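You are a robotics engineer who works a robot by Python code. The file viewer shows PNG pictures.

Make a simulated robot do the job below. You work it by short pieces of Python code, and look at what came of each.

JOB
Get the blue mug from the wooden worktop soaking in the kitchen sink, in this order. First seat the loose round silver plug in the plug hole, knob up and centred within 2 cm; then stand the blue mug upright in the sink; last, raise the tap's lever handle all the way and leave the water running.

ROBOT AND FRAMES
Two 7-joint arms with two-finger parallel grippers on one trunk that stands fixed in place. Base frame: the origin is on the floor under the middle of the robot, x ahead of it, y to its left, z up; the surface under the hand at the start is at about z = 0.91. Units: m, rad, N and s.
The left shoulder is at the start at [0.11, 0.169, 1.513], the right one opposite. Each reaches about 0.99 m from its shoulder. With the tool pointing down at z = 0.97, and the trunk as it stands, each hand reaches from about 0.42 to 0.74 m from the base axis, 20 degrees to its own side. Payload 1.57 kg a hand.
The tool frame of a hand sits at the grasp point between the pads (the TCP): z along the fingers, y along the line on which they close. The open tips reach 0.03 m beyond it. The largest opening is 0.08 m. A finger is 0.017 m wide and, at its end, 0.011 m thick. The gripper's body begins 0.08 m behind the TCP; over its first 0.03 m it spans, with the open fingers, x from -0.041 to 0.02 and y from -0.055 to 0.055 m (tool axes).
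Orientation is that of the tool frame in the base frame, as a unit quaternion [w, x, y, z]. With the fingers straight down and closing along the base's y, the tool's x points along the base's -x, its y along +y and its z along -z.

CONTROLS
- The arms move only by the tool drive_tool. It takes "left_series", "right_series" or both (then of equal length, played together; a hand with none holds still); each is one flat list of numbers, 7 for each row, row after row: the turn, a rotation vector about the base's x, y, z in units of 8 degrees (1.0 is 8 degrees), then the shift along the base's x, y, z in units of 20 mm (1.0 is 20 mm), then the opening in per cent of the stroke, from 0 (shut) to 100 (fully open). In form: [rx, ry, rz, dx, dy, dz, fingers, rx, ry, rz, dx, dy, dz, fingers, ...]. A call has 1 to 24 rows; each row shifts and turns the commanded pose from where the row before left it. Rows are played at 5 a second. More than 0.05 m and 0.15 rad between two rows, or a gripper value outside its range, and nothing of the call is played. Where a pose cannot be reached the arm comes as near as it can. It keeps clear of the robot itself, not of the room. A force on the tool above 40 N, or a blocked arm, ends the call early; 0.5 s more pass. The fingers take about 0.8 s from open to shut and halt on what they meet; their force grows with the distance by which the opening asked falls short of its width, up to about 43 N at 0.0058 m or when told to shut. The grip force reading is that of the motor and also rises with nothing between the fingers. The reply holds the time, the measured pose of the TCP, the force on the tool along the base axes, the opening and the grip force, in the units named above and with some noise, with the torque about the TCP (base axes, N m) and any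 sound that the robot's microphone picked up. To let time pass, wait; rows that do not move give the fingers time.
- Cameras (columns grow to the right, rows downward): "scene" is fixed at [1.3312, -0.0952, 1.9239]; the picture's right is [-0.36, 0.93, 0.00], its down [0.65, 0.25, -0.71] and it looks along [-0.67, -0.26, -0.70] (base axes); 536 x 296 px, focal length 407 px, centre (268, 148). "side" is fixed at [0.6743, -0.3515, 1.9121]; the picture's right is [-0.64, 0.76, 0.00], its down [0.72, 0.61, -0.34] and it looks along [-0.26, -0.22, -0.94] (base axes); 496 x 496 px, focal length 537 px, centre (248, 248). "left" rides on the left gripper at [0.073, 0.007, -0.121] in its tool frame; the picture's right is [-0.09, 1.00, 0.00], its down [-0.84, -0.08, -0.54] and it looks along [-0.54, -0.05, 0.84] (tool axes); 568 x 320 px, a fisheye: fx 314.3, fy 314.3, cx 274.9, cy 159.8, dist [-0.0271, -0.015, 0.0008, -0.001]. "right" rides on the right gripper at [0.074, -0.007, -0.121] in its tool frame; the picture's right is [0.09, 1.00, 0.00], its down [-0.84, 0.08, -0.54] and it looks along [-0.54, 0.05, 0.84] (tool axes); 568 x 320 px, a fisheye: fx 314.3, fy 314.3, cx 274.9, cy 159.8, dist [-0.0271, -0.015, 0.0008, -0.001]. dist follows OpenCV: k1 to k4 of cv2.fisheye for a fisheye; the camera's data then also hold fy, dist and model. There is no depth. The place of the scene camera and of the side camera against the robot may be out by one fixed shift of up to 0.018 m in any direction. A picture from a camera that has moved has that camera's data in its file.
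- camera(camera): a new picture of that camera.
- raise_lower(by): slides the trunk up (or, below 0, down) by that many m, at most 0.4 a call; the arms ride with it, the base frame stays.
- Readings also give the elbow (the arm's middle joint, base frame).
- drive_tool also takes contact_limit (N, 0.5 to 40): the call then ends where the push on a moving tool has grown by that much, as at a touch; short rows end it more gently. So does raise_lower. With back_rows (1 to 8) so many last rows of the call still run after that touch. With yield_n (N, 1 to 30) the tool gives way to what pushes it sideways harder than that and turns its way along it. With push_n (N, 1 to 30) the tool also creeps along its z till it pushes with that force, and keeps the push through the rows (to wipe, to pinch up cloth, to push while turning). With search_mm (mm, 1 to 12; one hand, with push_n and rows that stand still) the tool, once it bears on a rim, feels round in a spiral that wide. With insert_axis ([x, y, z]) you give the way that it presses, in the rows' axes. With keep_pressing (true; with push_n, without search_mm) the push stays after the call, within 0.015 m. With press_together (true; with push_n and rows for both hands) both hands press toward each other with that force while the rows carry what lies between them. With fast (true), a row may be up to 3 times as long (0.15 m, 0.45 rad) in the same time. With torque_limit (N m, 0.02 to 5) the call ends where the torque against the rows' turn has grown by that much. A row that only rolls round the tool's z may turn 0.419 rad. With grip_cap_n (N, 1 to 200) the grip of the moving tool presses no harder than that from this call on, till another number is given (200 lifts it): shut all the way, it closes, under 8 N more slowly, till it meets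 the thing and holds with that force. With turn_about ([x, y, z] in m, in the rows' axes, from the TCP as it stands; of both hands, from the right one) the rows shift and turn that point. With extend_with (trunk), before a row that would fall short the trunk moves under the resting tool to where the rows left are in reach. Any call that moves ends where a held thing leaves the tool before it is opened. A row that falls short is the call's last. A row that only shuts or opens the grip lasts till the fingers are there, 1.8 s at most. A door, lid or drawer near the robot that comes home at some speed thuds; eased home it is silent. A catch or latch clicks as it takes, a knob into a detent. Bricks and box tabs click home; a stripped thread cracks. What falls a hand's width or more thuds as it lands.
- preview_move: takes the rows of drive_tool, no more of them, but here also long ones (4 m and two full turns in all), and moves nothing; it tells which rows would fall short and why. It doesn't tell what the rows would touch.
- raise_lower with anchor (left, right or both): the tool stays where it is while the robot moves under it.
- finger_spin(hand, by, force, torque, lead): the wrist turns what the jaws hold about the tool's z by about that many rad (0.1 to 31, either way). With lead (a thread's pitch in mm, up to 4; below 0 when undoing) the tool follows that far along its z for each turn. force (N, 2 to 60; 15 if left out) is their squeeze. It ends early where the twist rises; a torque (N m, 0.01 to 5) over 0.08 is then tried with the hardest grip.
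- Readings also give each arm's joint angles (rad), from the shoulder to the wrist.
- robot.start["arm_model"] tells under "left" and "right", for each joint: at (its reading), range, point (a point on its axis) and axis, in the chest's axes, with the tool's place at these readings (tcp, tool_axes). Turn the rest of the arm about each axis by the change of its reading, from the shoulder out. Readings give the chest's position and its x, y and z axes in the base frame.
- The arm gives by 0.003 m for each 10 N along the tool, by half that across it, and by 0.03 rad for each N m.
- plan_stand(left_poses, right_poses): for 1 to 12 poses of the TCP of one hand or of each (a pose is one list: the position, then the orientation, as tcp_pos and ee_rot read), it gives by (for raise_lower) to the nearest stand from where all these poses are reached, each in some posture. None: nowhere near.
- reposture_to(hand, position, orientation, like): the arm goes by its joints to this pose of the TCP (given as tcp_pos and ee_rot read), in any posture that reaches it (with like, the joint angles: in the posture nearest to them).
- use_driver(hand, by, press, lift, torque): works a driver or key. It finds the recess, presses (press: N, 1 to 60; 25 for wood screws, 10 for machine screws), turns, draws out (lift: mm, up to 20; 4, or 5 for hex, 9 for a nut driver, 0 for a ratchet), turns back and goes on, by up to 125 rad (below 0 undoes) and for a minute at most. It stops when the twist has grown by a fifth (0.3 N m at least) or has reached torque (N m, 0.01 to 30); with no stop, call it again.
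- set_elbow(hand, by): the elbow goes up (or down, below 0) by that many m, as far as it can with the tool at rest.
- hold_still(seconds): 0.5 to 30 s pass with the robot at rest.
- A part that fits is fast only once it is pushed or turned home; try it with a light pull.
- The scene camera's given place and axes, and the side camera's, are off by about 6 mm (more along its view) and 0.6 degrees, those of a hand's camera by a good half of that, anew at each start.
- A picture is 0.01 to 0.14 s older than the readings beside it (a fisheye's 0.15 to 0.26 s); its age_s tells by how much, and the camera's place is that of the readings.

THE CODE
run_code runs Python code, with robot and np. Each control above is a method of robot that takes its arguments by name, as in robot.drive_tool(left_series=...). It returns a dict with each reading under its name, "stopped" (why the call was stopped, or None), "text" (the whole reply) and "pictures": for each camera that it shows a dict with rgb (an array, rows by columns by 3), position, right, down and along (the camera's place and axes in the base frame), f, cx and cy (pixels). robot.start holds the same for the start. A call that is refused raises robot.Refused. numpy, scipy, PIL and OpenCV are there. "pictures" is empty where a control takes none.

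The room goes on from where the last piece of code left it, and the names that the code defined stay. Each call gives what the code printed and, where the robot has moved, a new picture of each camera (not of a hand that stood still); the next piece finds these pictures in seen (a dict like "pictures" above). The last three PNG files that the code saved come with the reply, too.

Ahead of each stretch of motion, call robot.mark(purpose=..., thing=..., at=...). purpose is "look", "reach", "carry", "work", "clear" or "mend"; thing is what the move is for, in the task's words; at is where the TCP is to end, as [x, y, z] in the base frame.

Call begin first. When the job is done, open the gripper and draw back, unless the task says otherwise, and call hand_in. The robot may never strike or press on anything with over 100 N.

Request:
begin()

```text
The code runs in /workdir/runs/start0.
t: 0.0
left_tcp_pos: [0.6776, -0.0262, 1.2409]
left_ee_rot: [0.003, 0.0, 1.0, 0.001]
left_force: [-0.1, 0.6, 0.4]
left_torque: [0.01, -0.01, 0.01]
left_finger_gap: 0.08
left_gripper_force: 0.1
left_joint angles: [-0.328, 0.644, 0.005, -0.016, -0.002, -0.623, 0.319]
left_elbow: [0.5028, 0.0377, 1.4831]
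right_tcp_pos: [0.2895, -0.7139, 1.1585]
right_ee_rot: [0.001, -0.001, 1.0, 0.0]
right_force: [-0.1, -0.2, -0.6]
right_torque: [0.01, 0.0, 0.01]
right_finger_gap: 0.0801
right_gripper_force: 0.1
right_joint angles: [0.55, 0.565, 0.452, 0.052, -0.112, -0.62, -1.484]
right_elbow: [0.2848, -0.516, 1.4046]
trunk travel left (down, up): [-0.826, 0.064]
chest position: [-0.0111, -0.0038, 1.4291]
chest axes: [[1.0, 0.0, 0.0082], [0.0, 1.0, 0.0018], [-0.0082, -0.0018, 1.0]]
at 0 s; pictures: scene, right, left, side
```

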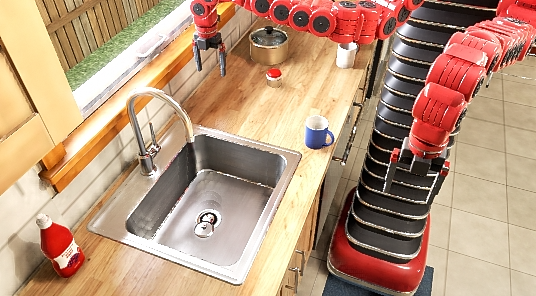

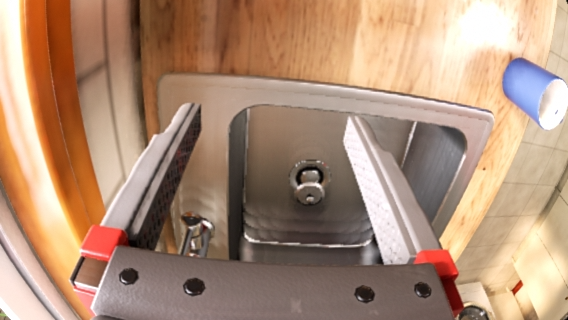

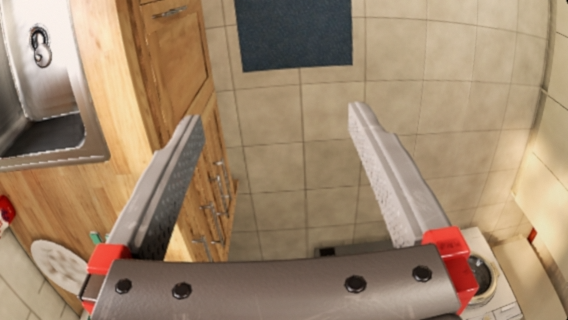

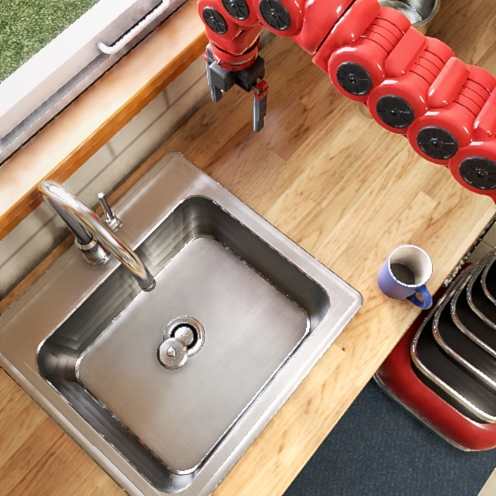

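```python
from PIL import Image
import cv2, json
S=robot.start
print(S.keys())
P=S['pictures']
for k,v in P.items():
    print(k,{a:(b if a!='rgb' else b.shape) for a,b in v.items()})
print(json.dumps(S['arm_model'],default=lambda o:np.asarray(o).tolist()))
def crop(pic,box,s,name):
    im=Image.fromarray(pic['rgb']).crop(box)
    im=im.resize((im.width*s,im.height*s),Image.BICUBIC); im.save(name)
crop(P['side'],(0,150,260,410),4,'a.png')
crop(P['scene'],(80,70,360,296),4,'b.png')
crop(P['right'],(150,100,450,300),4,'c.png')
```

```text
dict_keys(['stopped', 'text', 't', 'left_tcp_pos', 'left_ee_rot', 'left_force', 'left_torque', 'left_finger_gap', 'left_gripper_force', 'left_joint angles', 'left_elbow', 'right_tcp_pos', 'right_ee_rot', 'right_force', 'right_torque', 'right_finger_gap', 'right_gripper_force', 'right_joint angles', 'right_elbow', 'trunk travel left (down, up)', 'chest position', 'chest axes', 'pictures', 'arm_model'])
scene {'position': array([ 1.3312, -0.0952,  1.9239]), 'right': array([-0.3611,  0.9325,  0.    ]), 'down': array([ 0.652 ,  0.2525, -0.7149]), 'along': array([-0.6667, -0.2581, -0.6992]), 'f': 406.6, 'cx': 268.0, 'cy': 148.0, 'age_s': 0.047, 'rgb': (296, 536, 3)}
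right {'position': array([ 0.2155, -0.7204,  1.2795]), 'right': array([-9.370e-02,  9.956e-01, -4.000e-04]), 'down': array([0.836 , 0.0789, 0.543 ]), 'along': array([ 0.5407,  0.0506, -0.8397]), 'f': 314.3, 'cx': 274.9, 'cy': 159.8, 'fy': 314.3, 'dist': array([-0.0271, -0.015 ,  0.0008, -0.001 ]), 'model': 'fisheye', 'age_s': 0.225, 'rgb': (320, 568, 3)}
left {'position': array([ 0.6034, -0.0197,  1.3604]), 'right': array([0.0923, 0.9958, 0.0014]), 'down': array([ 0.8352, -0.0781,  0.5444]), 'along': array([ 0.5422, -0.0491, -0.8388]), 'f': 314.3, 'cx': 274.9, 'cy': 159.8, 'fy': 314.3, 'dist': array([-0.0271, -0.015 ,  0.0008, -0.001 ]), 'model': 'fisheye', 'age_s': 0.213, 'rgb': (320, 568, 3)}
side {'position': array([ 0.6743, -0.3515,  1.9121]), 'right': array([-0.6443,  0.7648,  0.    ]), 'down': array([ 0.7184,  0.6052, -0.3429]), 'along': array([-0.2623, -0.2209, -0.9394]), 'f': 536.9, 'cx': 248.0, 'cy': 248.0, 'age_s': 0.074, 'rgb': (496, 496, 3)}
{"left": {"at": [-0.32777, 0.64333, 0.00454, -0.01623, -0.00087, -0.62343, 0.31922], "range": [[-2.46091, 2.46091], [-0.41888, 0.64577], [-0.62832, 0.62832], [-0.29671, 0.64577], [-2.86234, 2.86234], [-0.68068, 0.68068], [-3.00197, 3.00197]], "point": [[0.1224, 0.1721, 0.0823], [0.2062, 0.1429, -0.0656], [0.3087, 0.1085, -0.0258], [0.5159, 0.0406, 0.0483], [0.5684, 0.0234, 0.0646], [0.7009, -0.0207, 0.0139], [0.7001, -0.0209, -0.0461]], "axis": [[0.0082, 0.0018, 1.0], [-0.9658, -2.8402, 0.0131], [-0.6503, 0.2298, 1.8773], [-1.2554, -3.7978, 0.0299], [-0.9112, 0.299, -0.2833], [-0.9408, -2.8486, 0.0199], [0.0137, 0.0025, 0.9999]], "slides": [false, false, false, false, false, false, false], "tcp": [0.698, -0.0213, -0.2011], "tool_axes": [[-0.9999, -0.0001, 0.0137], [-0.0001, 1.0, -0.0025], [-0.0137, -0.0025, -0.9999]]}, "right":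 {"at": [0.55013, 0.56618, 0.45239, 0.05236, -0.11205, -0.61907, -1.48388], "range": [[-2.46091, 2.46091], [-0.41888, 0.64577], [-0.62832, 0.62832], [-0.29671, 0.64577], [-2.86234, 2.86234], [-0.68068, 0.68068], [-3.00197, 3.00197]], "point": [[0.1224, -0.1666, 0.0829], [0.1919, -0.2103, -0.0756], [0.2713, -0.2885, -0.0622], [0.2952, -0.5143, -0.0261], [0.3003, -0.5692, -0.0097], [0.3119, -0.709, -0.0597], [0.311, -0.7092, -0.1197]], "axis": [[-0.0082, -0.0018, -1.0], [-1.5681, -2.5575, 0.0175], [0.2007, -0.1367, -1.9852], [-3.9544, -0.4773, -0.367], [0.0888, -0.9546, 0.2843], [-2.988, -0.2642, 0.0465], [-0.0153, -0.0032, -0.9999]], "slides": [false, false, false, false, false, false, false], "tcp": [0.3086, -0.7097, -0.2747], "tool_axes": [[-0.9999, -0.0013, 0.0153], [-0.0013, 1.0, -0.0032], [-0.0153, -0.0032, -0.9999]]}}
at 0 s; pictures: a.png, b.png, c.png
```

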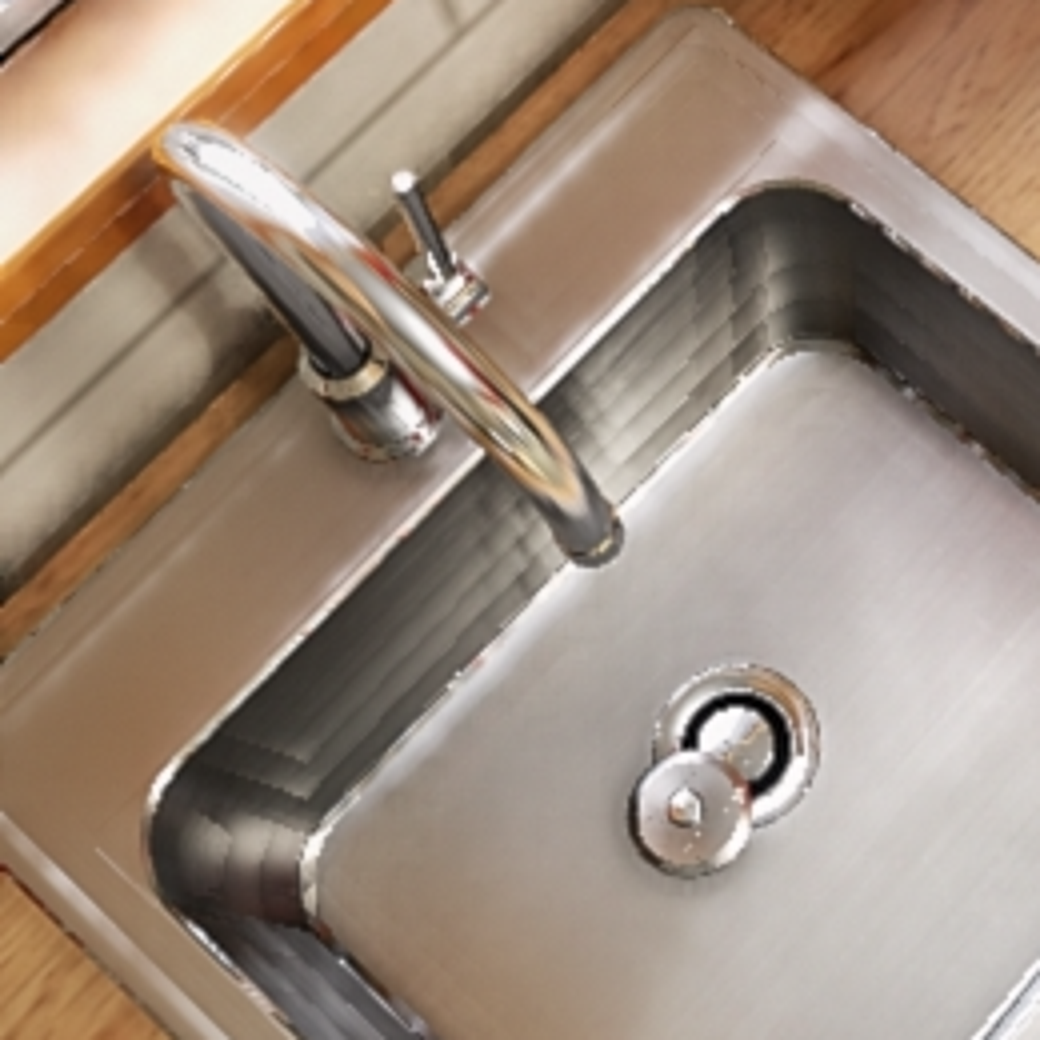

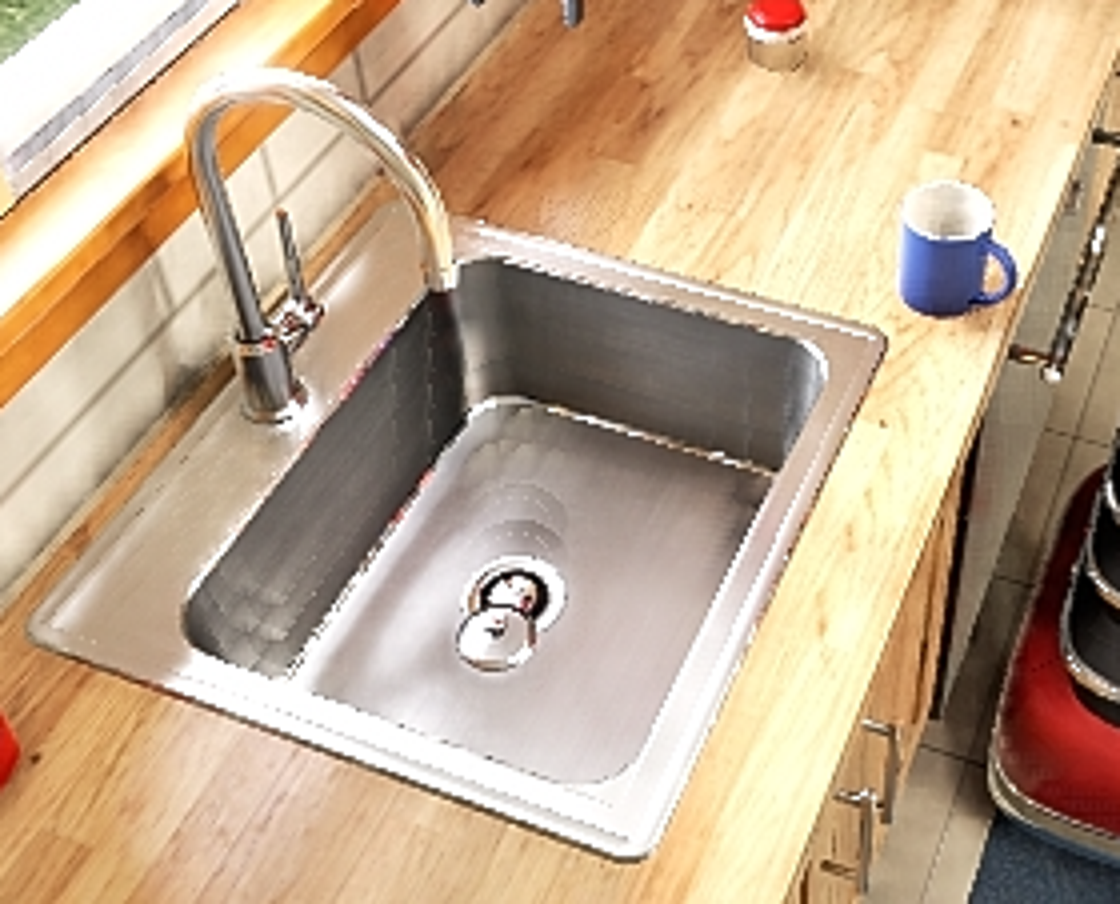

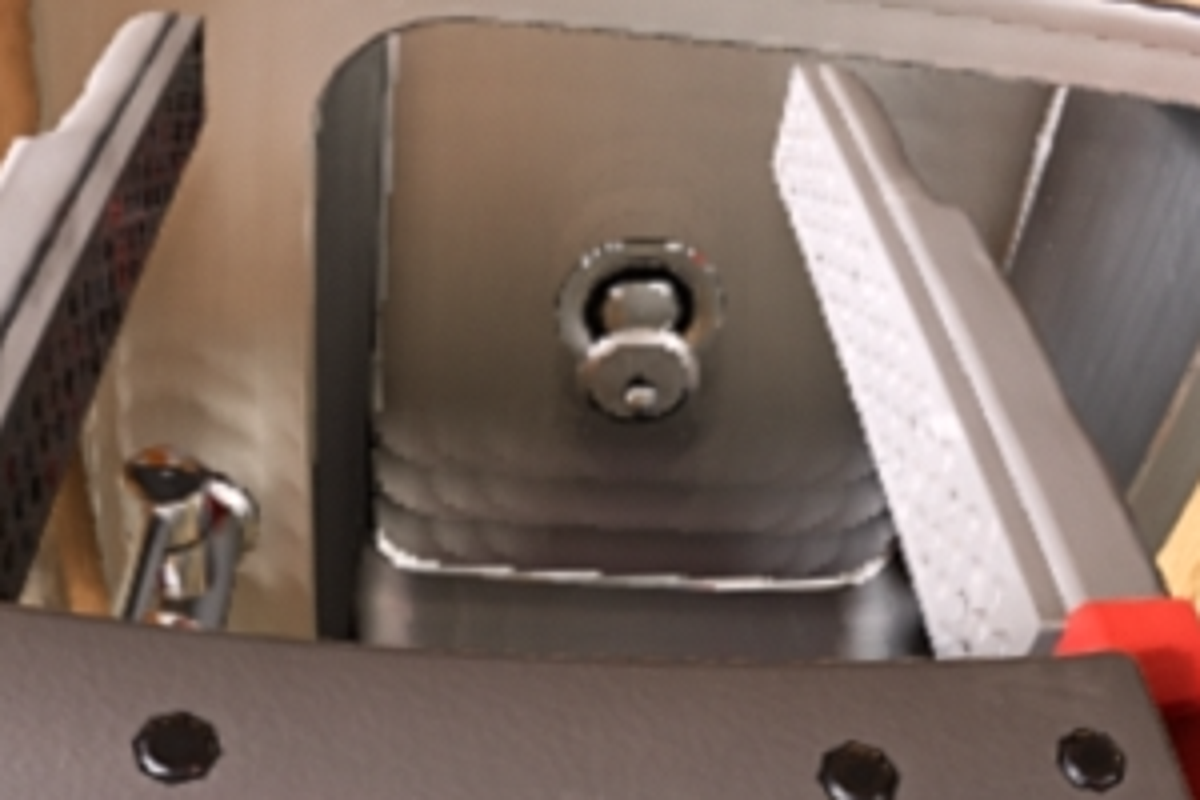

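```python
from scipy.spatial.transform import Rotation as R
def ray(pic,u,v):
    if pic.get('model')=='fisheye':
        K=np.array([[pic['f'],0,pic['cx']],[0,pic['fy'],pic['cy']],[0,0,1]])
        x,y=cv2.fisheye.undistortPoints(np.array([[[u,v]]],float),K,np.array(pic['dist'],float))[0,0]
    else:
        x=(u-pic['cx'])/pic['f']; y=(v-pic['cy'])/pic['f']
    d=x*np.array(pic['right'])+y*np.array(pic['down'])+np.array(pic['along'])
    return np.array(pic['position']),d/np.linalg.norm(d)
def proj(pic,p):
    d=np.atleast_2d(np.array(p,float))-pic['position']
    c=np.stack([d@pic['right'],d@pic['down'],d@pic['along']],1)
    if pic.get('model')=='fisheye':
        r=np.hypot(c[:,0],c[:,1]); th=np.arctan2(r,c[:,2]); k=pic['dist']
        td=th*(1+k[0]*th**2+k[1]*th**4+k[2]*th**6+k[3]*th**8)
        o=np.stack([pic['f']*td*c[:,0]/r+pic['cx'],pic['fy']*td*c[:,1]/r+pic['cy']],1)
    else:
        o=np.stack([pic['f']*c[:,0]/c[:,2]+pic['cx'],pic['f']*c[:,1]/c[:,2]+pic['cy']],1)
    return o.squeeze()
def tri(obs):
    A=np.zeros((3,3));b=np.zeros(3);rs=[]
    for pic,u,v in obs:
        o,d=ray(pic,u,v);M=np.eye(3)-np.outer(d,d);A+=M;b+=M@o;rs.append((o,M))
    p=np.linalg.solve(A,b)
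    return p.round(4),[round(float(np.linalg.norm(M@(p-o))),4) for o,M in rs]
def onz(pic,u,v,z):
    o,d=ray(pic,u,v);return (o+d*(z-o[2])/d[2]).round(4)
sd=lambda x,y:(P['side'],x/4,150+y/4)
sc=lambda x,y:(P['scene'],80+x/4,70+y/4)
rt=lambda x,y:(P['right'],150+x/4,100+y/4)
print('knob',tri([sd(684,804),sc(497,622),rt(640,398)]))
print('plug',tri([sd(692,812),sc(497,637),rt(638,375)]))
print('drain',tri([sd(738,745),sc(514,596),rt(640,310)]))
print('lever tip',tri([sd(403,182),sc(282,213)]))
print('lever base',tri([sd(445,275),sc(299,300)]))
print('spout end',tri([sd(592,545),sc(443,285)]))
print('spout top',tri([sd(270,200),sc(290,80)]))
print('tap base',tri([sd(388,415),sc(275,402)]))
print('tap body top',tri([sd(342,365),sc(260,340)]))
print('mug rim',tri([(P['side'],410,265),sc(948,210),(P['right'],553,103)]))
print('sink corner near mug',tri([(P['side'],362,298),sc(886,335),(P['right'],492,114)]))
print('sink corner wall',tri([(P['side'],175,152),sc(395,205),(P['right'],162,76)]))
crop(P['side'],(350,220,460,330),8,'a.png')
crop(P['scene'],(290,100,350,160),14,'b.png')
crop(P['scene'],(115,80,205,185),10,'c.png')
```

```text
knob (array([ 0.6448, -0.5993,  0.7519]), [0.0075, 0.0053, 0.0062])
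plug (array([ 0.6456, -0.5989,  0.7308]), [0.0088, 0.0052, 0.006])
drain (array([ 0.6016, -0.6048,  0.7302]), [0.0082, 0.0046, 0.0057])
lever tip (array([ 0.5256, -0.8206,  1.0465]), [0.001, 0.001])
lever base (array([ 0.5316, -0.8211,  0.9521]), [0.0017, 0.0017])
spout end (array([ 0.5974, -0.6237,  1.0958]), [0.001, 0.001])
spout top (array([ 0.5932, -0.7298,  1.2543]), [0.0062, 0.0062])
tap base (array([ 0.595 , -0.8197,  0.8876]), [0.0015, 0.0015])
tap body top (array([ 0.5971, -0.8157,  0.9677]), [0.0003, 0.0003])
mug rim (array([ 0.264 , -0.3254,  0.9955]), [0.0077, 0.0013, 0.0071])
sink corner near mug (array([ 0.3354, -0.3548,  0.8982]), [0.0075, 0.0027, 0.0072])
sink corner wall (array([ 0.3362, -0.8504,  0.9038]), [0.0098, 0.0068, 0.0073])
at 0 s; pictures: a.png, b.png, c.png
```

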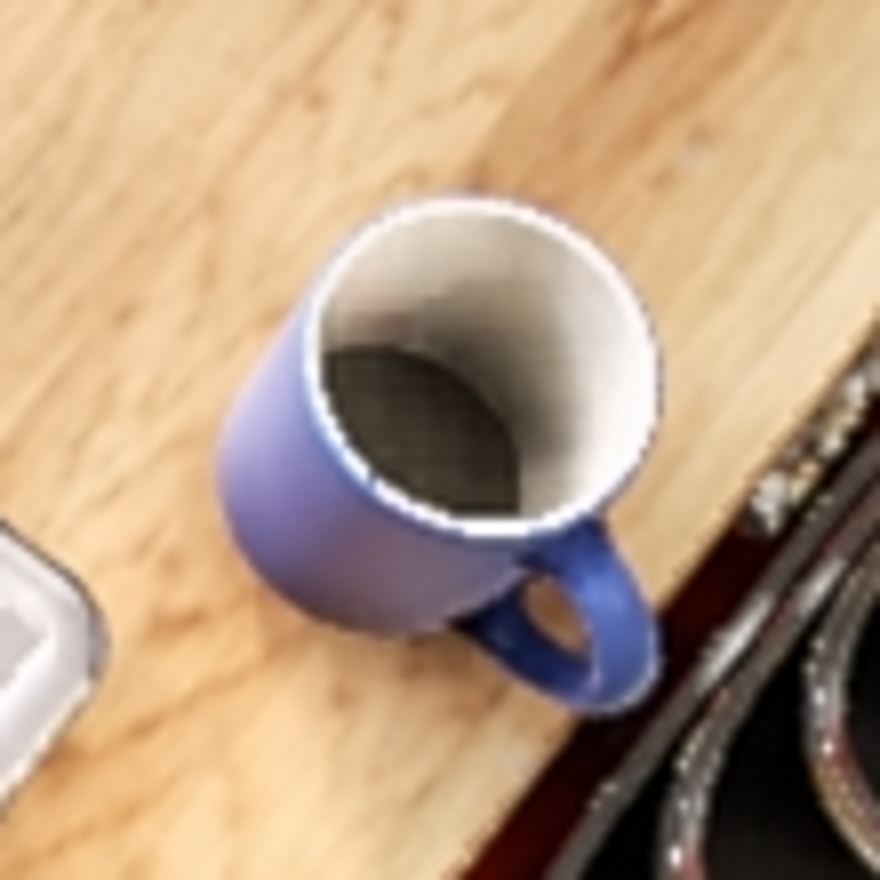

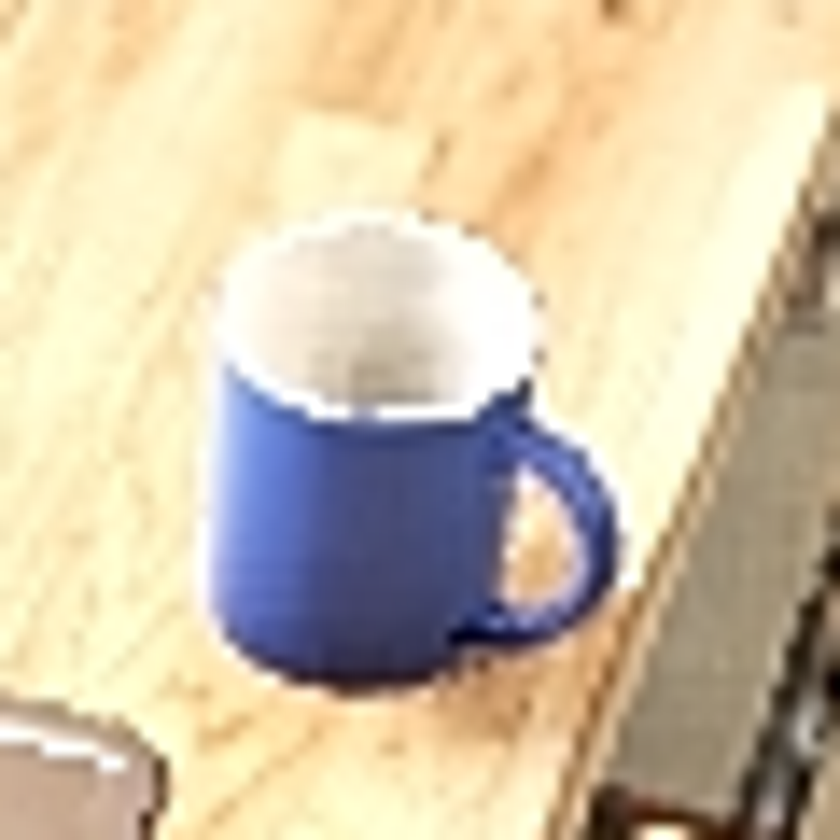

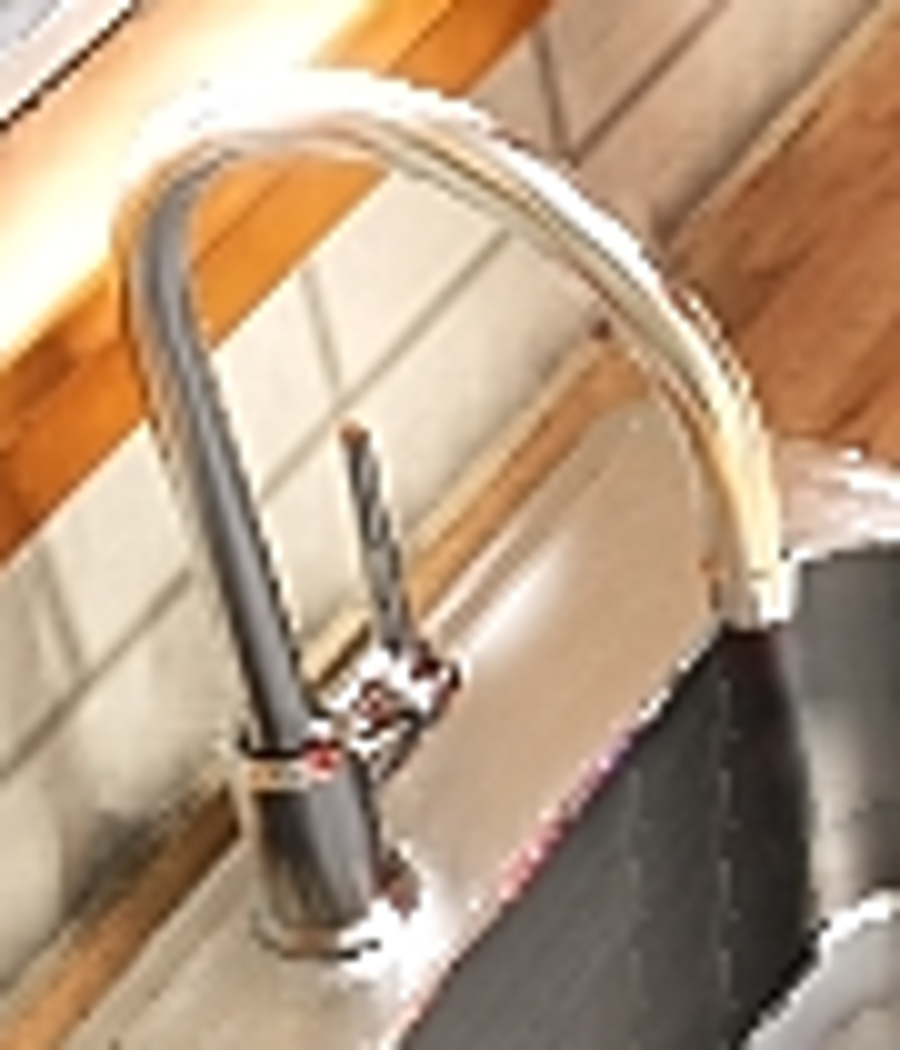

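```python
def q2R(q): return R.from_quat([q[1],q[2],q[3],q[0]])
def R2q(r):
    x,y,z,w=r.as_quat(); return [float(w),float(x),float(y),float(z)]
R0=q2R([0,0,1,0])
def ori(yaw,tilt=0,roll=0):
    # yaw about z of the fingers-down pose; tilt>0: fingers point towards yaw heading (tool -x side)
    return R.from_euler('z',yaw,degrees=True)*R.from_euler('y',-tilt,degrees=True)*R.from_euler('x',roll,degrees=True)*R0
def pose(p,r): return [float(a) for a in p]+R2q(r)
def ps(**k):
    try:
        r=robot.plan_stand(**k); return r['text']
    except robot.Refused as e: return 'refused '+str(e)
for yaw in (0,-40):
  for tilt in (0,15,30):
    print('plug R',yaw,tilt,ori(yaw,tilt).as_matrix()[:,2].round(2),ps(right_poses=[pose([0.645,-0.6,0.78],ori(yaw,tilt)),pose([0.6,-0.605,0.77],ori(yaw,tilt))]))
for yaw in (0,-45,-90,45):
    print('mug R',yaw,ps(right_poses=[pose([0.264,-0.36,1.01],ori(yaw)),pose([0.264,-0.36,1.08],ori(yaw))]))
    print('mug L',yaw,ps(left_poses=[pose([0.264,-0.36,1.01],ori(yaw)),pose([0.264,-0.36,1.08],ori(yaw))]))
print('mugplace L',ps(left_poses=[pose([0.48,-0.52,0.83],ori(-45))]))
print('mugplace R',ps(right_poses=[pose([0.48,-0.56,0.83],ori(-45))]))
crop(P['side'],(180,0,496,220),4,'a.png')
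crop(P['scene'],(170,0,536,220),4,'b.png')
```

```text
plug R 0 0 [ 0.  0. -1.] by: None
plug R 0 15 [ 0.26  0.   -0.97] by: None
plug R 0 30 [ 0.5   0.   -0.87] by: -0.4
plug R -40 0 [ 0.  0. -1.] by: None
plug R -40 15 [ 0.2  -0.17 -0.97] by: None
plug R -40 30 [ 0.38 -0.32 -0.87] by: -0.4
mug R 0 by: None
mug L 0 by: None
mug R -45 by: None
mug L -45 by: None
mug R -90 by: None
mug L -90 by: None
mug R 45 by: None
mug L 45 by: None
mugplace L by: None
mugplace R by: -0.2
at 0 s; pictures: scene, side, a.png, b.png
```

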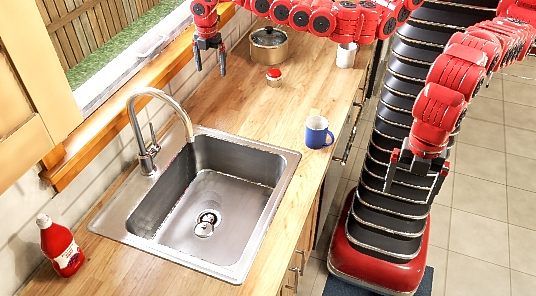

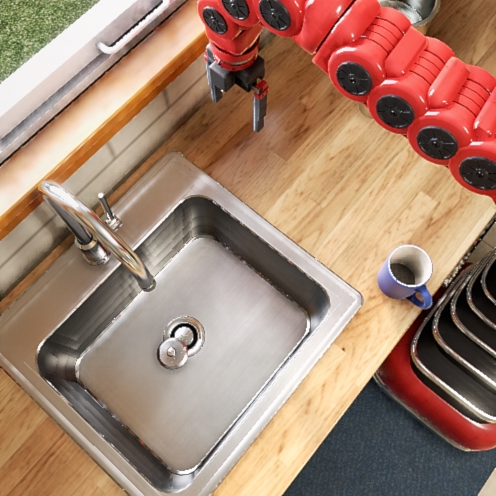

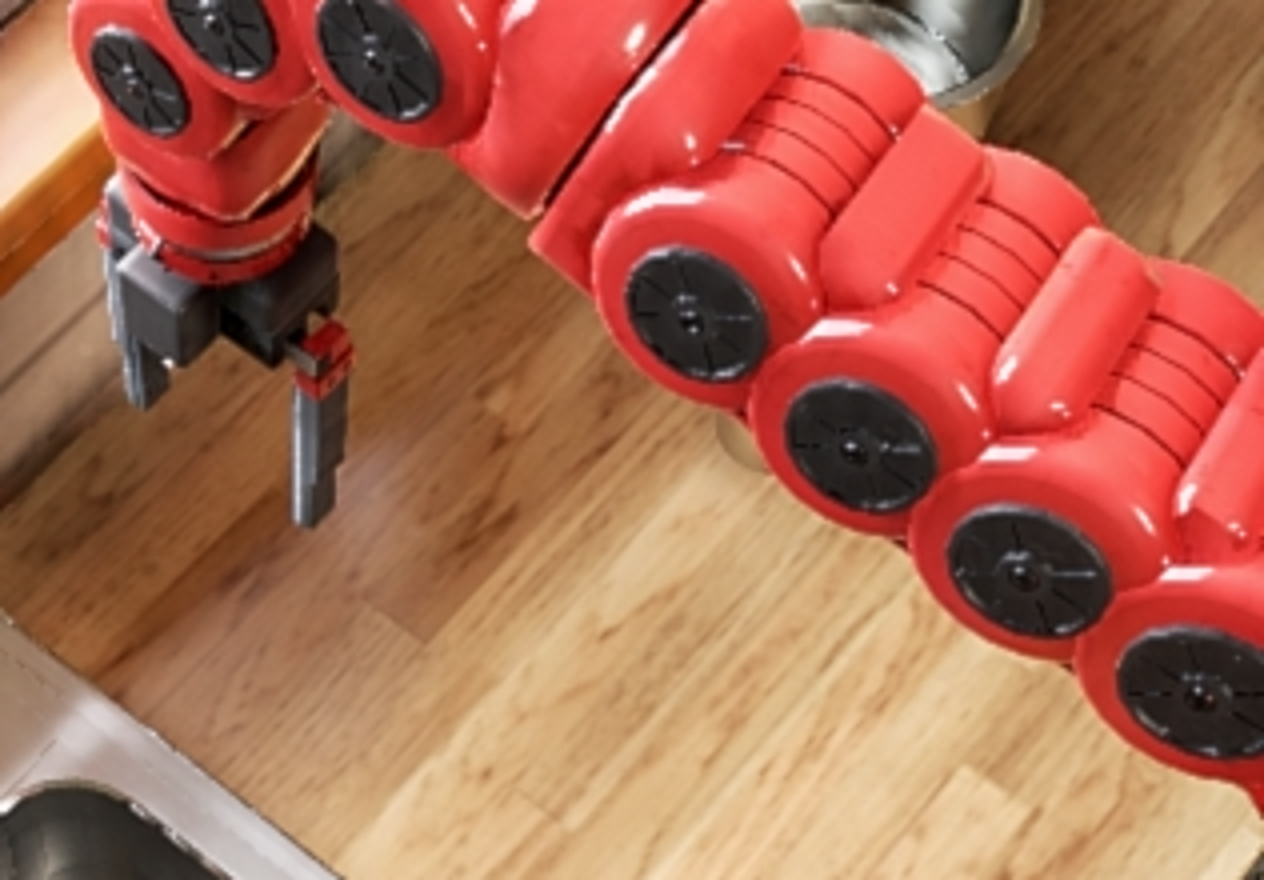

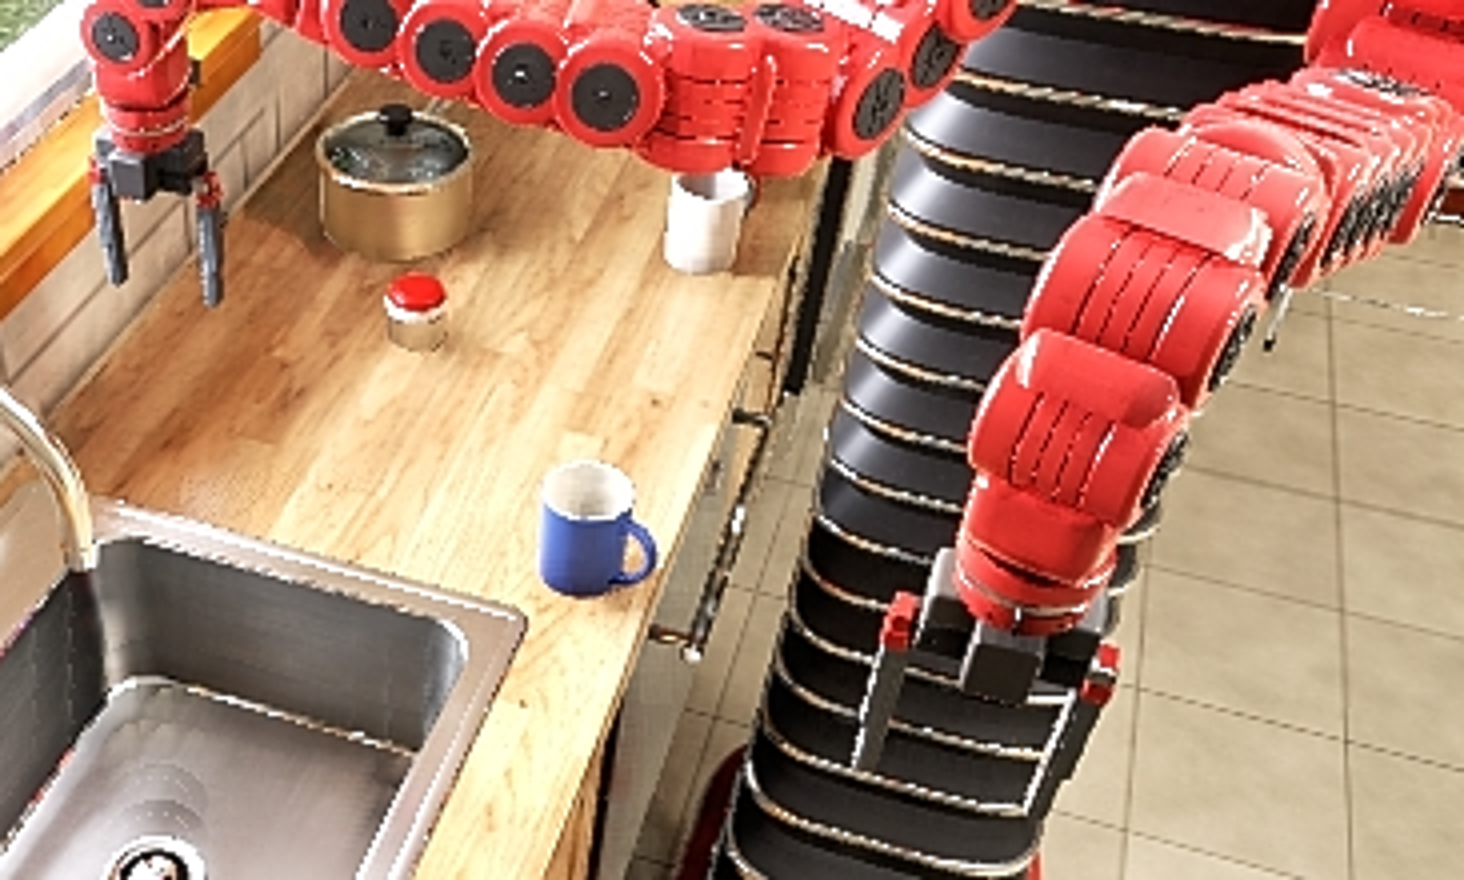

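```python
from scipy.optimize import least_squares
AM=S['arm_model']
def rotm(a,t):
    c,s=np.cos(t),np.sin(t)
    if a==0: return np.array([[1,0,0],[0,c,-s],[0,s,c]])
    if a==1: return np.array([[c,0,s],[0,1,0],[-s,0,c]])
    return np.array([[c,-s,0],[s,c,0],[0,0,1]])
CA=np.array(S['chest axes']);CP=np.array(S['chest position'])
for h in ('left','right'):
    print(h,(np.array(AM[h]['point'])@CA+CP).round(4),(np.array(AM[h]['axis'])@CA).round(3),np.array(AM[h]['tcp'])@CA+CP)
    print(h,'T',(np.array(AM[h]['point'])@CA.T+CP).round(4),(np.array(AM[h]['axis'])@CA.T).round(3),np.array(AM[h]['tcp'])@CA.T+CP)
```

```text
left [[ 0.1106  0.1682  1.5127]
 [ 0.1956  0.1392  1.3654]
 [ 0.2978  0.1047  1.406 ]
 [ 0.5044  0.0367  1.4817]
 [ 0.5568  0.0195  1.4984]
 [ 0.6897 -0.0245  1.4487]
 [ 0.6894 -0.0246  1.3887]] [[ 0.000e+00  0.000e+00  1.000e+00]
 [-9.660e-01 -2.840e+00  0.000e+00]
 [-6.660e-01  2.260e-01  1.872e+00]
 [-1.256e+00 -3.798e+00  1.300e-02]
 [-9.090e-01  3.000e-01 -2.900e-01]
 [-9.410e-01 -2.849e+00  7.000e-03]
 [ 6.000e-03  1.000e-03  1.000e+00]] [ 0.68854902 -0.02473802  1.23368526]
left T [[ 0.112   0.1684  1.5101]
 [ 0.1946  0.139   1.3616]
 [ 0.2974  0.1047  1.4006]
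 [ 0.5052  0.0369  1.4731]
 [ 0.5578  0.0197  1.489 ]
 [ 0.6899 -0.0245  1.4373]
 [ 0.6886 -0.0248  1.3773]] [[ 0.016  0.004  1.   ]
 [-0.966 -2.84   0.026]
 [-0.635  0.233  1.882]
 [-1.255 -3.798  0.047]
 [-0.914  0.298 -0.276]
 [-0.941 -2.849  0.033]
 [ 0.022  0.004  1.   ]] [ 0.68525098 -0.02546198  1.22231474]
right [[ 0.1106 -0.1705  1.5127]
 [ 0.1814 -0.214   1.3547]
 [ 0.2607 -0.2922  1.3686]
 [ 0.2843 -0.5181  1.4045]
 [ 0.2893 -0.573   1.4208]
 [ 0.3013 -0.7127  1.3707]
 [ 0.3009 -0.7128  1.3107]] [[ 0.000e+00  0.000e+00 -1.000e+00]
 [-1.568e+00 -2.558e+00  0.000e+00]
 [ 2.170e-01 -1.330e-01 -1.984e+00]
 [-3.951e+00 -4.770e-01 -4.000e-01]
 [ 8.600e-02 -9.550e-01  2.830e-01]
 [-2.988e+00 -2.640e-01  2.200e-02]
 [-7.000e-03 -1.000e-03 -1.000e+00]] [ 0.29975254 -0.71300554  1.15565306]
right T [[ 0.112  -0.1703  1.5113]
 [ 0.1802 -0.2142  1.3523]
 [ 0.2597 -0.2924  1.3652]
 [ 0.2839 -0.5181  1.4015]
 [ 0.2891 -0.573   1.418 ]
 [ 0.3003 -0.7129  1.3681]
 [ 0.2989 -0.7132  1.3081]] [[-0.016 -0.004 -1.   ]
 [-1.568 -2.557  0.035]
 [ 0.184 -0.14  -1.987]
 [-3.957 -0.478 -0.334]
 [ 0.091 -0.954  0.285]
 [-2.988 -0.264  0.071]
 [-0.023 -0.005 -1.   ]] [ 0.29524746 -0.71399446  1.15314694]
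at 0 s; pictures: none, as the robot has not moved
```

```python
par=dict(d=0.086,L=0.0576,d5=0.0533,L6=0.058,d7=0.06,dt=0.15,ox=0.0105)
def fk(q,hand='right',h=0.0,par=par):
    s=1 if hand=='left' else -1
    p=np.array([0.1106,0.1682 if s>0 else -0.1705,1.5127+h]);M=rotm(2,s*q[0]);pts=[p]
    def adv(l):
        nonlocal p
        p=p-M[:,2]*l;pts.append(p)
    adv(par['d'])
    A=rotm(1,-q[1])
    for i in range(3): M=M@A;adv(par['L'])
    A=rotm(0,s*q[2])
    for i in range(2): M=M@A;adv(par['L'])
    A=rotm(1,-q[3])
    for i in range(4): M=M@A;adv(par['L'])
    M=M@rotm(2,s*q[4]);adv(par['d5'])
    A=rotm(1,-q[5])
    for l in (par['L6'],par['L6'],par['d7']): M=M@A;adv(l)
    M=M@rotm(2,s*q[6]);adv(par['dt'])
    T=M@np.diag([-1,1,-1.])
    return p+T[:,0]*par['ox'],T,np.array(pts)
for hnd in ('left','right'):
    p,T,pts=fk(AM[hnd]['at'],hnd)
    print(p.round(4),S[hnd+'_tcp_pos'],T.round(3))
    print((pts[[0,3,5,9,10,13,14]]-(np.array(AM[hnd]['point'])@CA+CP)).round(4))
```

```text
[ 0.6776 -0.0245  1.2369] [0.6776, -0.0262, 1.2409] [[-1.    -0.    -0.006]
 [-0.     1.    -0.001]
 [ 0.006 -0.001 -1.   ]]
[[-0.      0.     -0.    ]
 [ 0.      0.0001 -0.001 ]
 [ 0.      0.0001 -0.0011]
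 [ 0.0001  0.     -0.001 ]
 [ 0.0001  0.     -0.001 ]
 [-0.0004  0.0002 -0.0019]
 [-0.0004  0.0002 -0.0019]]
[ 0.2892 -0.7125  1.1589] [0.2895, -0.7139, 1.1585] [[-1.    -0.001 -0.007]
 [-0.001  1.    -0.001]
 [ 0.007 -0.001 -1.   ]]
[[-0.      0.     -0.    ]
 [-0.      0.     -0.0011]
 [ 0.      0.0001 -0.001 ]
 [-0.     -0.     -0.001 ]
 [-0.     -0.0001 -0.001 ]
 [-0.0001  0.0005 -0.0019]
 [-0.0001  0.0005 -0.0019]]
at 0 s; pictures: none, as the robot has not moved
```

```python
par.update(d=0.085,L6=0.0576,d5=0.0545,dt=0.15)
LO,HI=np.array(AM['right']['range']).T
rng=np.random.default_rng(0)
def ik_min_tilt(p,hand,h,n=12):
    out=[]
    for i in range(n):
        q0=rng.uniform(LO,HI)
        def f(q):
            pp,T,pts=fk(q,hand,h)
            return np.r_[(pp-p)*100,(T[:,2]-[0,0,-1])]
        r=least_squares(f,q0,bounds=(LO+0.005,HI-0.005),max_nfev=60)
        pp,T,pts=fk(r.x,hand,h)
        if np.linalg.norm(pp-p)<0.002: out.append((round(np.degrees(np.arccos(-T[2,2])),1),T[:,2].round(2),r.x.round(2),pts[[3,5,9,11]].round(2).tolist()))
    out.sort(key=lambda a:a[0]);return out
import time
t=time.time()
for h in (-0.2,-0.25,-0.3,-0.35,-0.4):
    o=ik_min_tilt(np.array([0.635,-0.592,0.775]),'right',h,6);print('plug',h,o[:1])
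for hand in ('right','left'):
  for h in (0.06,0,-0.1,-0.2,-0.3):
    o=ik_min_tilt(np.array([0.28,-0.36,1.01]),hand,h,10);print('mug',hand,h,o[:2])
print(time.time()-t)
```

```text
Traceback (most recent call last):
  File "code6", line 19, in <module>
    o=ik_min_tilt(np.array([0.635,-0.592,0.775]),'right',h,6);print('plug',h,o[:1])
  File "code6", line 12, in ik_min_tilt
    r=least_squares(f,q0,bounds=(LO+0.005,HI-0.005),max_nfev=60)
ValueError: Initial guess is outside of provided bounds
at 0 s; pictures: none, as the robot has not moved
```

```python
def ik_min_tilt(p,hand,h,n=12):
    out=[]
    for i in range(n):
        q0=rng.uniform(LO+.01,HI-.01)
        def f(q):
            pp,T,pts=fk(q,hand,h)
            return np.r_[(pp-p)*30,(T[:,2]-[0,0,-1])]
        r=least_squares(f,q0,bounds=(LO+0.005,HI-0.005),max_nfev=100)
        pp,T,pts=fk(r.x,hand,h)
        if np.linalg.norm(pp-p)<0.005: out.append((round(np.degrees(np.arccos(-T[2,2])),1),T[:,2].round(2),r.x.round(2),pts[[3,5,9,11]].round(2).tolist()))
    out.sort(key=lambda a:a[0]);return out
t=time.time()
for h in (-0.2,-0.25,-0.3,-0.35,-0.4):
    o=ik_min_tilt(np.array([0.635,-0.592,0.775]),'right',h,4);print('plug',h,o[:1])
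for hand in ('right','left'):
  for h in (0.06,0,-0.1,-0.2,-0.3):
    o=ik_min_tilt(np.array([0.28,-0.36,1.01]),hand,h,8);print('mug',hand,h)
    for a in o[:3]: print('   ',a)
print(time.time()-t)
```

```text
plug -0.2 [(np.float64(16.0), array([ 0.22, -0.17, -0.96]), array([ 0.68,  0.46, -0.  ,  0.  , -0.  , -0.36, -2.98]), [[0.17, -0.22, 1.14], [0.25, -0.29, 1.12], [0.43, -0.43, 1.07], [0.52, -0.5, 1.05]])]
plug -0.25 [(np.float64(12.7), array([ 0.17, -0.14, -0.98]), array([ 0.68,  0.49,  0.  ,  0.  ,  0.  , -0.42,  2.99]), [[0.17, -0.22, 1.09], [0.26, -0.29, 1.08], [0.44, -0.43, 1.06], [0.52, -0.5, 1.05]])]
plug -0.3 [(np.float64(10.6), array([ 0.14, -0.12, -0.98]), array([ 0.68,  0.52,  0.  ,  0.01,  0.  , -0.47,  2.99]), [[0.17, -0.22, 1.05], [0.26, -0.29, 1.05], [0.44, -0.44, 1.05], [0.53, -0.51, 1.05]])]
plug -0.35 [(np.float64(9.7), array([ 0.13, -0.11, -0.99]), array([ 0.68,  0.55,  0.  ,  0.01,  0.  , -0.5 ,  2.98]), [[0.17, -0.22, 1.0], [0.26, -0.29, 1.01], [0.44, -0.44, 1.03], [0.53, -0.51, 1.05]])]
plug -0.4 [(np.float64(9.8), array([ 0.13, -0.11, -0.99]), array([ 0.68,  0.58,  0.  ,  0.01, -0.  , -0.53,  3.  ]), [[0.18, -0.22, 0.96], [0.26, -0.29, 0.98], [0.44, -0.44, 1.02], [0.53, -0.51, 1.04]])]
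mug right 0.06
    (np.float64(0.9), array([-0.01,  0.01, -1.  ]), array([ 0.71,  0.03, -0.62,  0.64, -1.48, -0.63, -0.86]), [[0.11, -0.17, 1.37], [0.14, -0.15, 1.27], [0.32, -0.18, 1.25], [0.3, -0.28, 1.28]])
    (np.float64(0.9), array([-0.01,  0.01, -1.  ]), array([ 0.71,  0.03, -0.62,  0.64, -1.48, -0.63, -0.86]), [[0.11, -0.17, 1.37], [0.14, -0.15, 1.27], [0.32, -0.18, 1.25], [0.3, -0.28, 1.28]])
    (np.float64(0.9), array([-0.01,  0.01, -1.  ]), array([ 0.71,  0.03, -0.62,  0.64, -1.48, -0.63, -0.86]), [[0.11, -0.17, 1.37], [0.14, -0.15, 1.27], [0.32, -0.18, 1.25], [0.3, -0.28, 1.28]])
mug right 0
    (np.float64(5.9), array([-0.02,  0.1 , -0.99]), array([ 1.04,  0.11,  0.62,  0.64,  1.79, -0.68,  0.94]), [[0.12, -0.19, 1.31], [0.11, -0.23, 1.21], [0.1, -0.41, 1.23], [0.2, -0.4, 1.28]])
    (np.float64(7.2), array([-0.03,  0.12, -0.99]), array([ 1.02,  0.11,  0.62,  0.64, -1.33,  0.68,  3.  ]), [[0.12, -0.19, 1.31], [0.11, -0.23, 1.21], [0.11, -0.41, 1.23], [0.21, -0.4, 1.28]])
    (np.float64(9.9), array([-0.17,  0.04, -0.99]), array([ 0.57,  0.1 , -0.62,  0.64, -1.86, -0.68,  3.  ]), [[0.13, -0.18, 1.31], [0.17, -0.17, 1.21], [0.35, -0.17, 1.23], [0.34, -0.27, 1.27]])
mug right -0.1
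    (np.float64(12.3), array([-0.2 , -0.08, -0.98]), array([ 0.49,  0.22, -0.62,  0.64,  0.91,  0.68,  2.14]), [[0.14, -0.19, 1.22], [0.21, -0.19, 1.14], [0.38, -0.17, 1.2], [0.36, -0.26, 1.26]])
    (np.float64(12.3), array([ 0.1 ,  0.19, -0.98]), array([ 1.2 ,  0.22,  0.62,  0.64, -0.91,  0.68, -2.14]), [[0.12, -0.2, 1.22], [0.12, -0.28, 1.14], [0.08, -0.43, 1.2], [0.17, -0.43, 1.26]])
    (np.float64(15.5), array([-0.26, -0.07, -0.96]), array([ 0.42,  0.21, -0.62,  0.64, -2.29, -0.68,  3.  ]), [[0.14, -0.18, 1.22], [0.21, -0.18, 1.13], [0.38, -0.15, 1.19], [0.37, -0.24, 1.25]])
mug right -0.2
    (np.float64(11.5), array([-0.12, -0.16, -0.98]), array([ 0.44,  0.35, -0.62,  0.64,  0.58,  0.68,  2.07]), [[0.16, -0.19, 1.13], [0.26, -0.2, 1.08], [0.39, -0.16, 1.19], [0.35, -0.24, 1.25]])
    (np.float64(12.7), array([-0.16, -0.15, -0.98]), array([ 0.38,  0.35, -0.62,  0.64, -2.61, -0.68,  3.  ]), [[0.16, -0.19, 1.13], [0.26, -0.19, 1.08], [0.39, -0.14, 1.18], [0.36, -0.23, 1.25]])
    (np.float64(112.9), array([ 0.65, -0.65,  0.39]), array([ 2.14, -0.37, -0.26,  0.64, -1.43,  0.61, -1.66]), [[0.14, -0.12, 1.13], [0.21, -0.04, 1.08], [0.26, -0.06, 0.91], [0.16, -0.12, 0.89]])
mug right -0.3
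    (np.float64(15.2), array([ 0.06, -0.25, -0.97]), array([ 0.41,  0.51, -0.62,  0.63,  0.3 ,  0.68, -1.19]), [[0.18, -0.2, 1.05], [0.29, -0.21, 1.04], [0.37, -0.14, 1.18], [0.31, -0.21, 1.25]])
    (np.float64(15.2), array([ 0.25, -0.09, -0.97]), array([ 1.27,  0.51,  0.62,  0.63,  2.84, -0.68, -1.95]), [[0.13, -0.24, 1.05], [0.13, -0.35, 1.04], [0.05, -0.42, 1.18], [0.13, -0.37, 1.25]])
    (np.float64(17.4), array([ 0.07, -0.29, -0.95]), array([ 0.46,  0.5 , -0.62,  0.63,  0.36,  0.68,  3.  ]), [[0.18, -0.2, 1.05], [0.29, -0.22, 1.04], [0.37, -0.15, 1.18], [0.31, -0.22, 1.25]])
code7:11: RuntimeWarning: invalid value encountered in arccos
  if np.linalg.norm(pp-p)<0.005: out.append((round(np.degrees(np.arccos(-T[2,2])),1),T[:,2].round(2),r.x.round(2),pts[[3,5,9,11]].round(2).tolist()))
mug left 0.06
    (np.float64(0.0), array([-0.,  0., -1.]), array([-1.48,  0.3 ,  0.18,  0.23,  0.22, -0.62,  2.32]), [[0.12, 0.12, 1.39], [0.13, 0.03, 1.32], [0.22, -0.16, 1.25], [0.26, -0.27, 1.29]])
    (np.float64(nan), array([ 0., -0., -1.]), array([-0.65,  0.35, -0.39,  0.11,  2.79,  0.54, -1.12]), [[0.16, 0.13, 1.39], [0.22, 0.06, 1.34], [0.25, -0.17, 1.29], [0.27, -0.27, 1.3]])
    (np.float64(0.0), array([-0.,  0., -1.]), array([-0.87,  0.3 , -0.29,  0.21, -0.36, -0.6 , -2.94]), [[0.14, 0.13, 1.39], [0.19, 0.05, 1.32], [0.22, -0.16, 1.26], [0.25, -0.27, 1.29]])
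mug left 0
    (np.float64(nan), array([-0.,  0., -1.]), array([-0.84,  0.31, -0.34,  0.25,  2.71,  0.67, -0.05]), [[0.14, 0.13, 1.33], [0.19, 0.05, 1.26], [0.21, -0.17, 1.23], [0.25, -0.26, 1.28]])
    (np.float64(0.0), array([-0.,  0., -1.]), array([-0.62,  0.52, -0.43, -0.05, -0.  , -0.45,  0.25]), [[0.17, 0.12, 1.35], [0.25, 0.04, 1.35], [0.27, -0.19, 1.33], [0.28, -0.3, 1.31]])
    (np.float64(0.0), array([ 0., -0., -1.]), array([-0.57,  0.34, -0.49,  0.16, -0.47, -0.62,  2.96]), [[0.16, 0.14, 1.33], [0.22, 0.07, 1.27], [0.23, -0.16, 1.25], [0.26, -0.26, 1.29]])
mug left -0.1
    (np.float64(0.0), array([ 0., -0., -1.]), array([-0.44,  0.44, -0.58,  0.14, -0.26, -0.67, -2.5 ]), [[0.17, 0.14, 1.24], [0.25, 0.07, 1.21], [0.25, -0.16, 1.23], [0.26, -0.26, 1.28]])
    (np.float64(0.0), array([-0.,  0., -1.]), array([-2.08,  0.42,  0.58,  0.15, -2.84,  0.68, -0.17]), [[0.08, 0.11, 1.24], [0.06, 0.01, 1.21], [0.19, -0.18, 1.23], [0.23, -0.27, 1.28]])
    (np.float64(0.0), array([-0.,  0., -1.]), array([-2.08,  0.42,  0.58,  0.15, -2.84,  0.68, -0.15]), [[0.08, 0.11, 1.24], [0.06, 0.01, 1.21], [0.19, -0.18, 1.23], [0.23, -0.27, 1.28]])
mug left -0.2
    (np.float64(0.0), array([-0.,  0., -1.]), array([-1.98,  0.61,  0.47,  0.06, -0.22, -0.65, -0.06]), [[0.08, 0.09, 1.16], [0.06, -0.02, 1.19], [0.18, -0.21, 1.24], [0.23, -0.29, 1.28]])
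    (np.float64(25.7), array([ 0.29, -0.33, -0.9 ]), array([-0.93,  0.3 , -0.62,  0.4 , -1.3 , -0.68,  3.  ]), [[0.14, 0.13, 1.13], [0.16, 0.04, 1.06], [0.1, -0.15, 1.12], [0.15, -0.2, 1.21]])
    (np.float64(25.7), array([-0.04, -0.43, -0.9 ]), array([-1.59,  0.3 ,  0.62,  0.4 , -1.85,  0.68, -0.12]), [[0.11, 0.12, 1.13], [0.14, 0.04, 1.06], [0.3, -0.08, 1.12], [0.3, -0.15, 1.21]])
mug left -0.3
    (np.float64(36.7), array([-0.06, -0.59, -0.8 ]), array([-1.49,  0.36,  0.62,  0.43, -1.7 ,  0.68,  0.12]), [[0.12, 0.11, 1.03], [0.16, 0.02, 0.98], [0.32, -0.07, 1.06], [0.31, -0.12, 1.16]])
    (np.float64(36.7), array([-0.06, -0.59, -0.8 ]), array([-1.49,  0.36,  0.62,  0.43, -1.7 ,  0.68,  0.12]), [[0.12, 0.11, 1.03], [0.16, 0.02, 0.98], [0.32, -0.07, 1.06], [0.31, -0.12, 1.16]])
    (np.float64(43.8), array([ 0.66, -0.22, -0.72]), array([ 0.74, -0.41, -0.62, -0.27,  2.83, -0.68, -1.08]), [[0.06, 0.12, 1.04], [0.01, 0.03, 1.0], [0.07, -0.17, 1.06], [0.07, -0.24, 1.15]])
4.819358825683594
at 0 s; pictures: none, as the robot has not moved
```

```python
def avg(cam,n=6):
    ps_=[robot.camera(camera=cam)['pictures'][cam] for i in range(n)]
    p=dict(ps_[-1]);p['rgb']=np.mean([a['rgb'].astype(float) for a in ps_],0).round().astype(np.uint8)
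    for k in ('position','right','down','along'): p[k]=np.mean([a[k] for a in ps_],0)
    return p
from PIL import ImageDraw
def view(pic,box,s,name,pts=(),lines=(),gam=1.0):
    a=(255*(pic['rgb']/255.)**gam).astype(np.uint8)
    im=Image.fromarray(a).crop(box);im=im.resize((im.width*s,im.height*s),Image.BICUBIC);d=ImageDraw.Draw(im)
    for p in pts:
        u,v=(proj(pic,p)-box[:2])*s;d.line([u-6,v,u+6,v],fill=(0,255,0));d.line([u,v-6,u,v+6],fill=(0,255,0))
    for l in lines:
        uv=(proj(pic,l)-box[:2])*s;d.line([tuple(x) for x in uv],fill=(0,255,0))
    if name: im.save(name)
    return im
def tips(r,hand):
    T=q2R(r[hand+'_ee_rot']).as_matrix();p=np.array(r[hand+'_tcp_pos']);g=r[hand+'_finger_gap']/2
    return [np.array([p+T@[x,s*(g+y),0.03] for x,y in ((-.0085,0),(.0085,0),(.0085,.011),(-.0085,.011),(-.0085,0))]) for s in (1,-1)]
view(P['side'],(195,60,285,145),10,'a.png',lines=tips(S,'right'))
i1=view(P['scene'],(185,35,240,90),12,None,lines=tips(S,'right'));i2=view(P['scene'],(375,165,445,220),12,None,lines=tips(S,'left'))
def cat(ims,name):
    W=sum(i.width for i in ims);H=max(i.height for i in ims);o=Image.new('RGB',(W,H));x=0
    for i in ims:o.paste(i,(x,0));x+=i.width
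    o.save(name)
cat([i1,i2],'b.png')
view(P['right'],(0,0,568,320),3,'c.png',lines=tips(S,'right'))
```

```text
at 0 s; pictures: a.png, b.png, c.png
```

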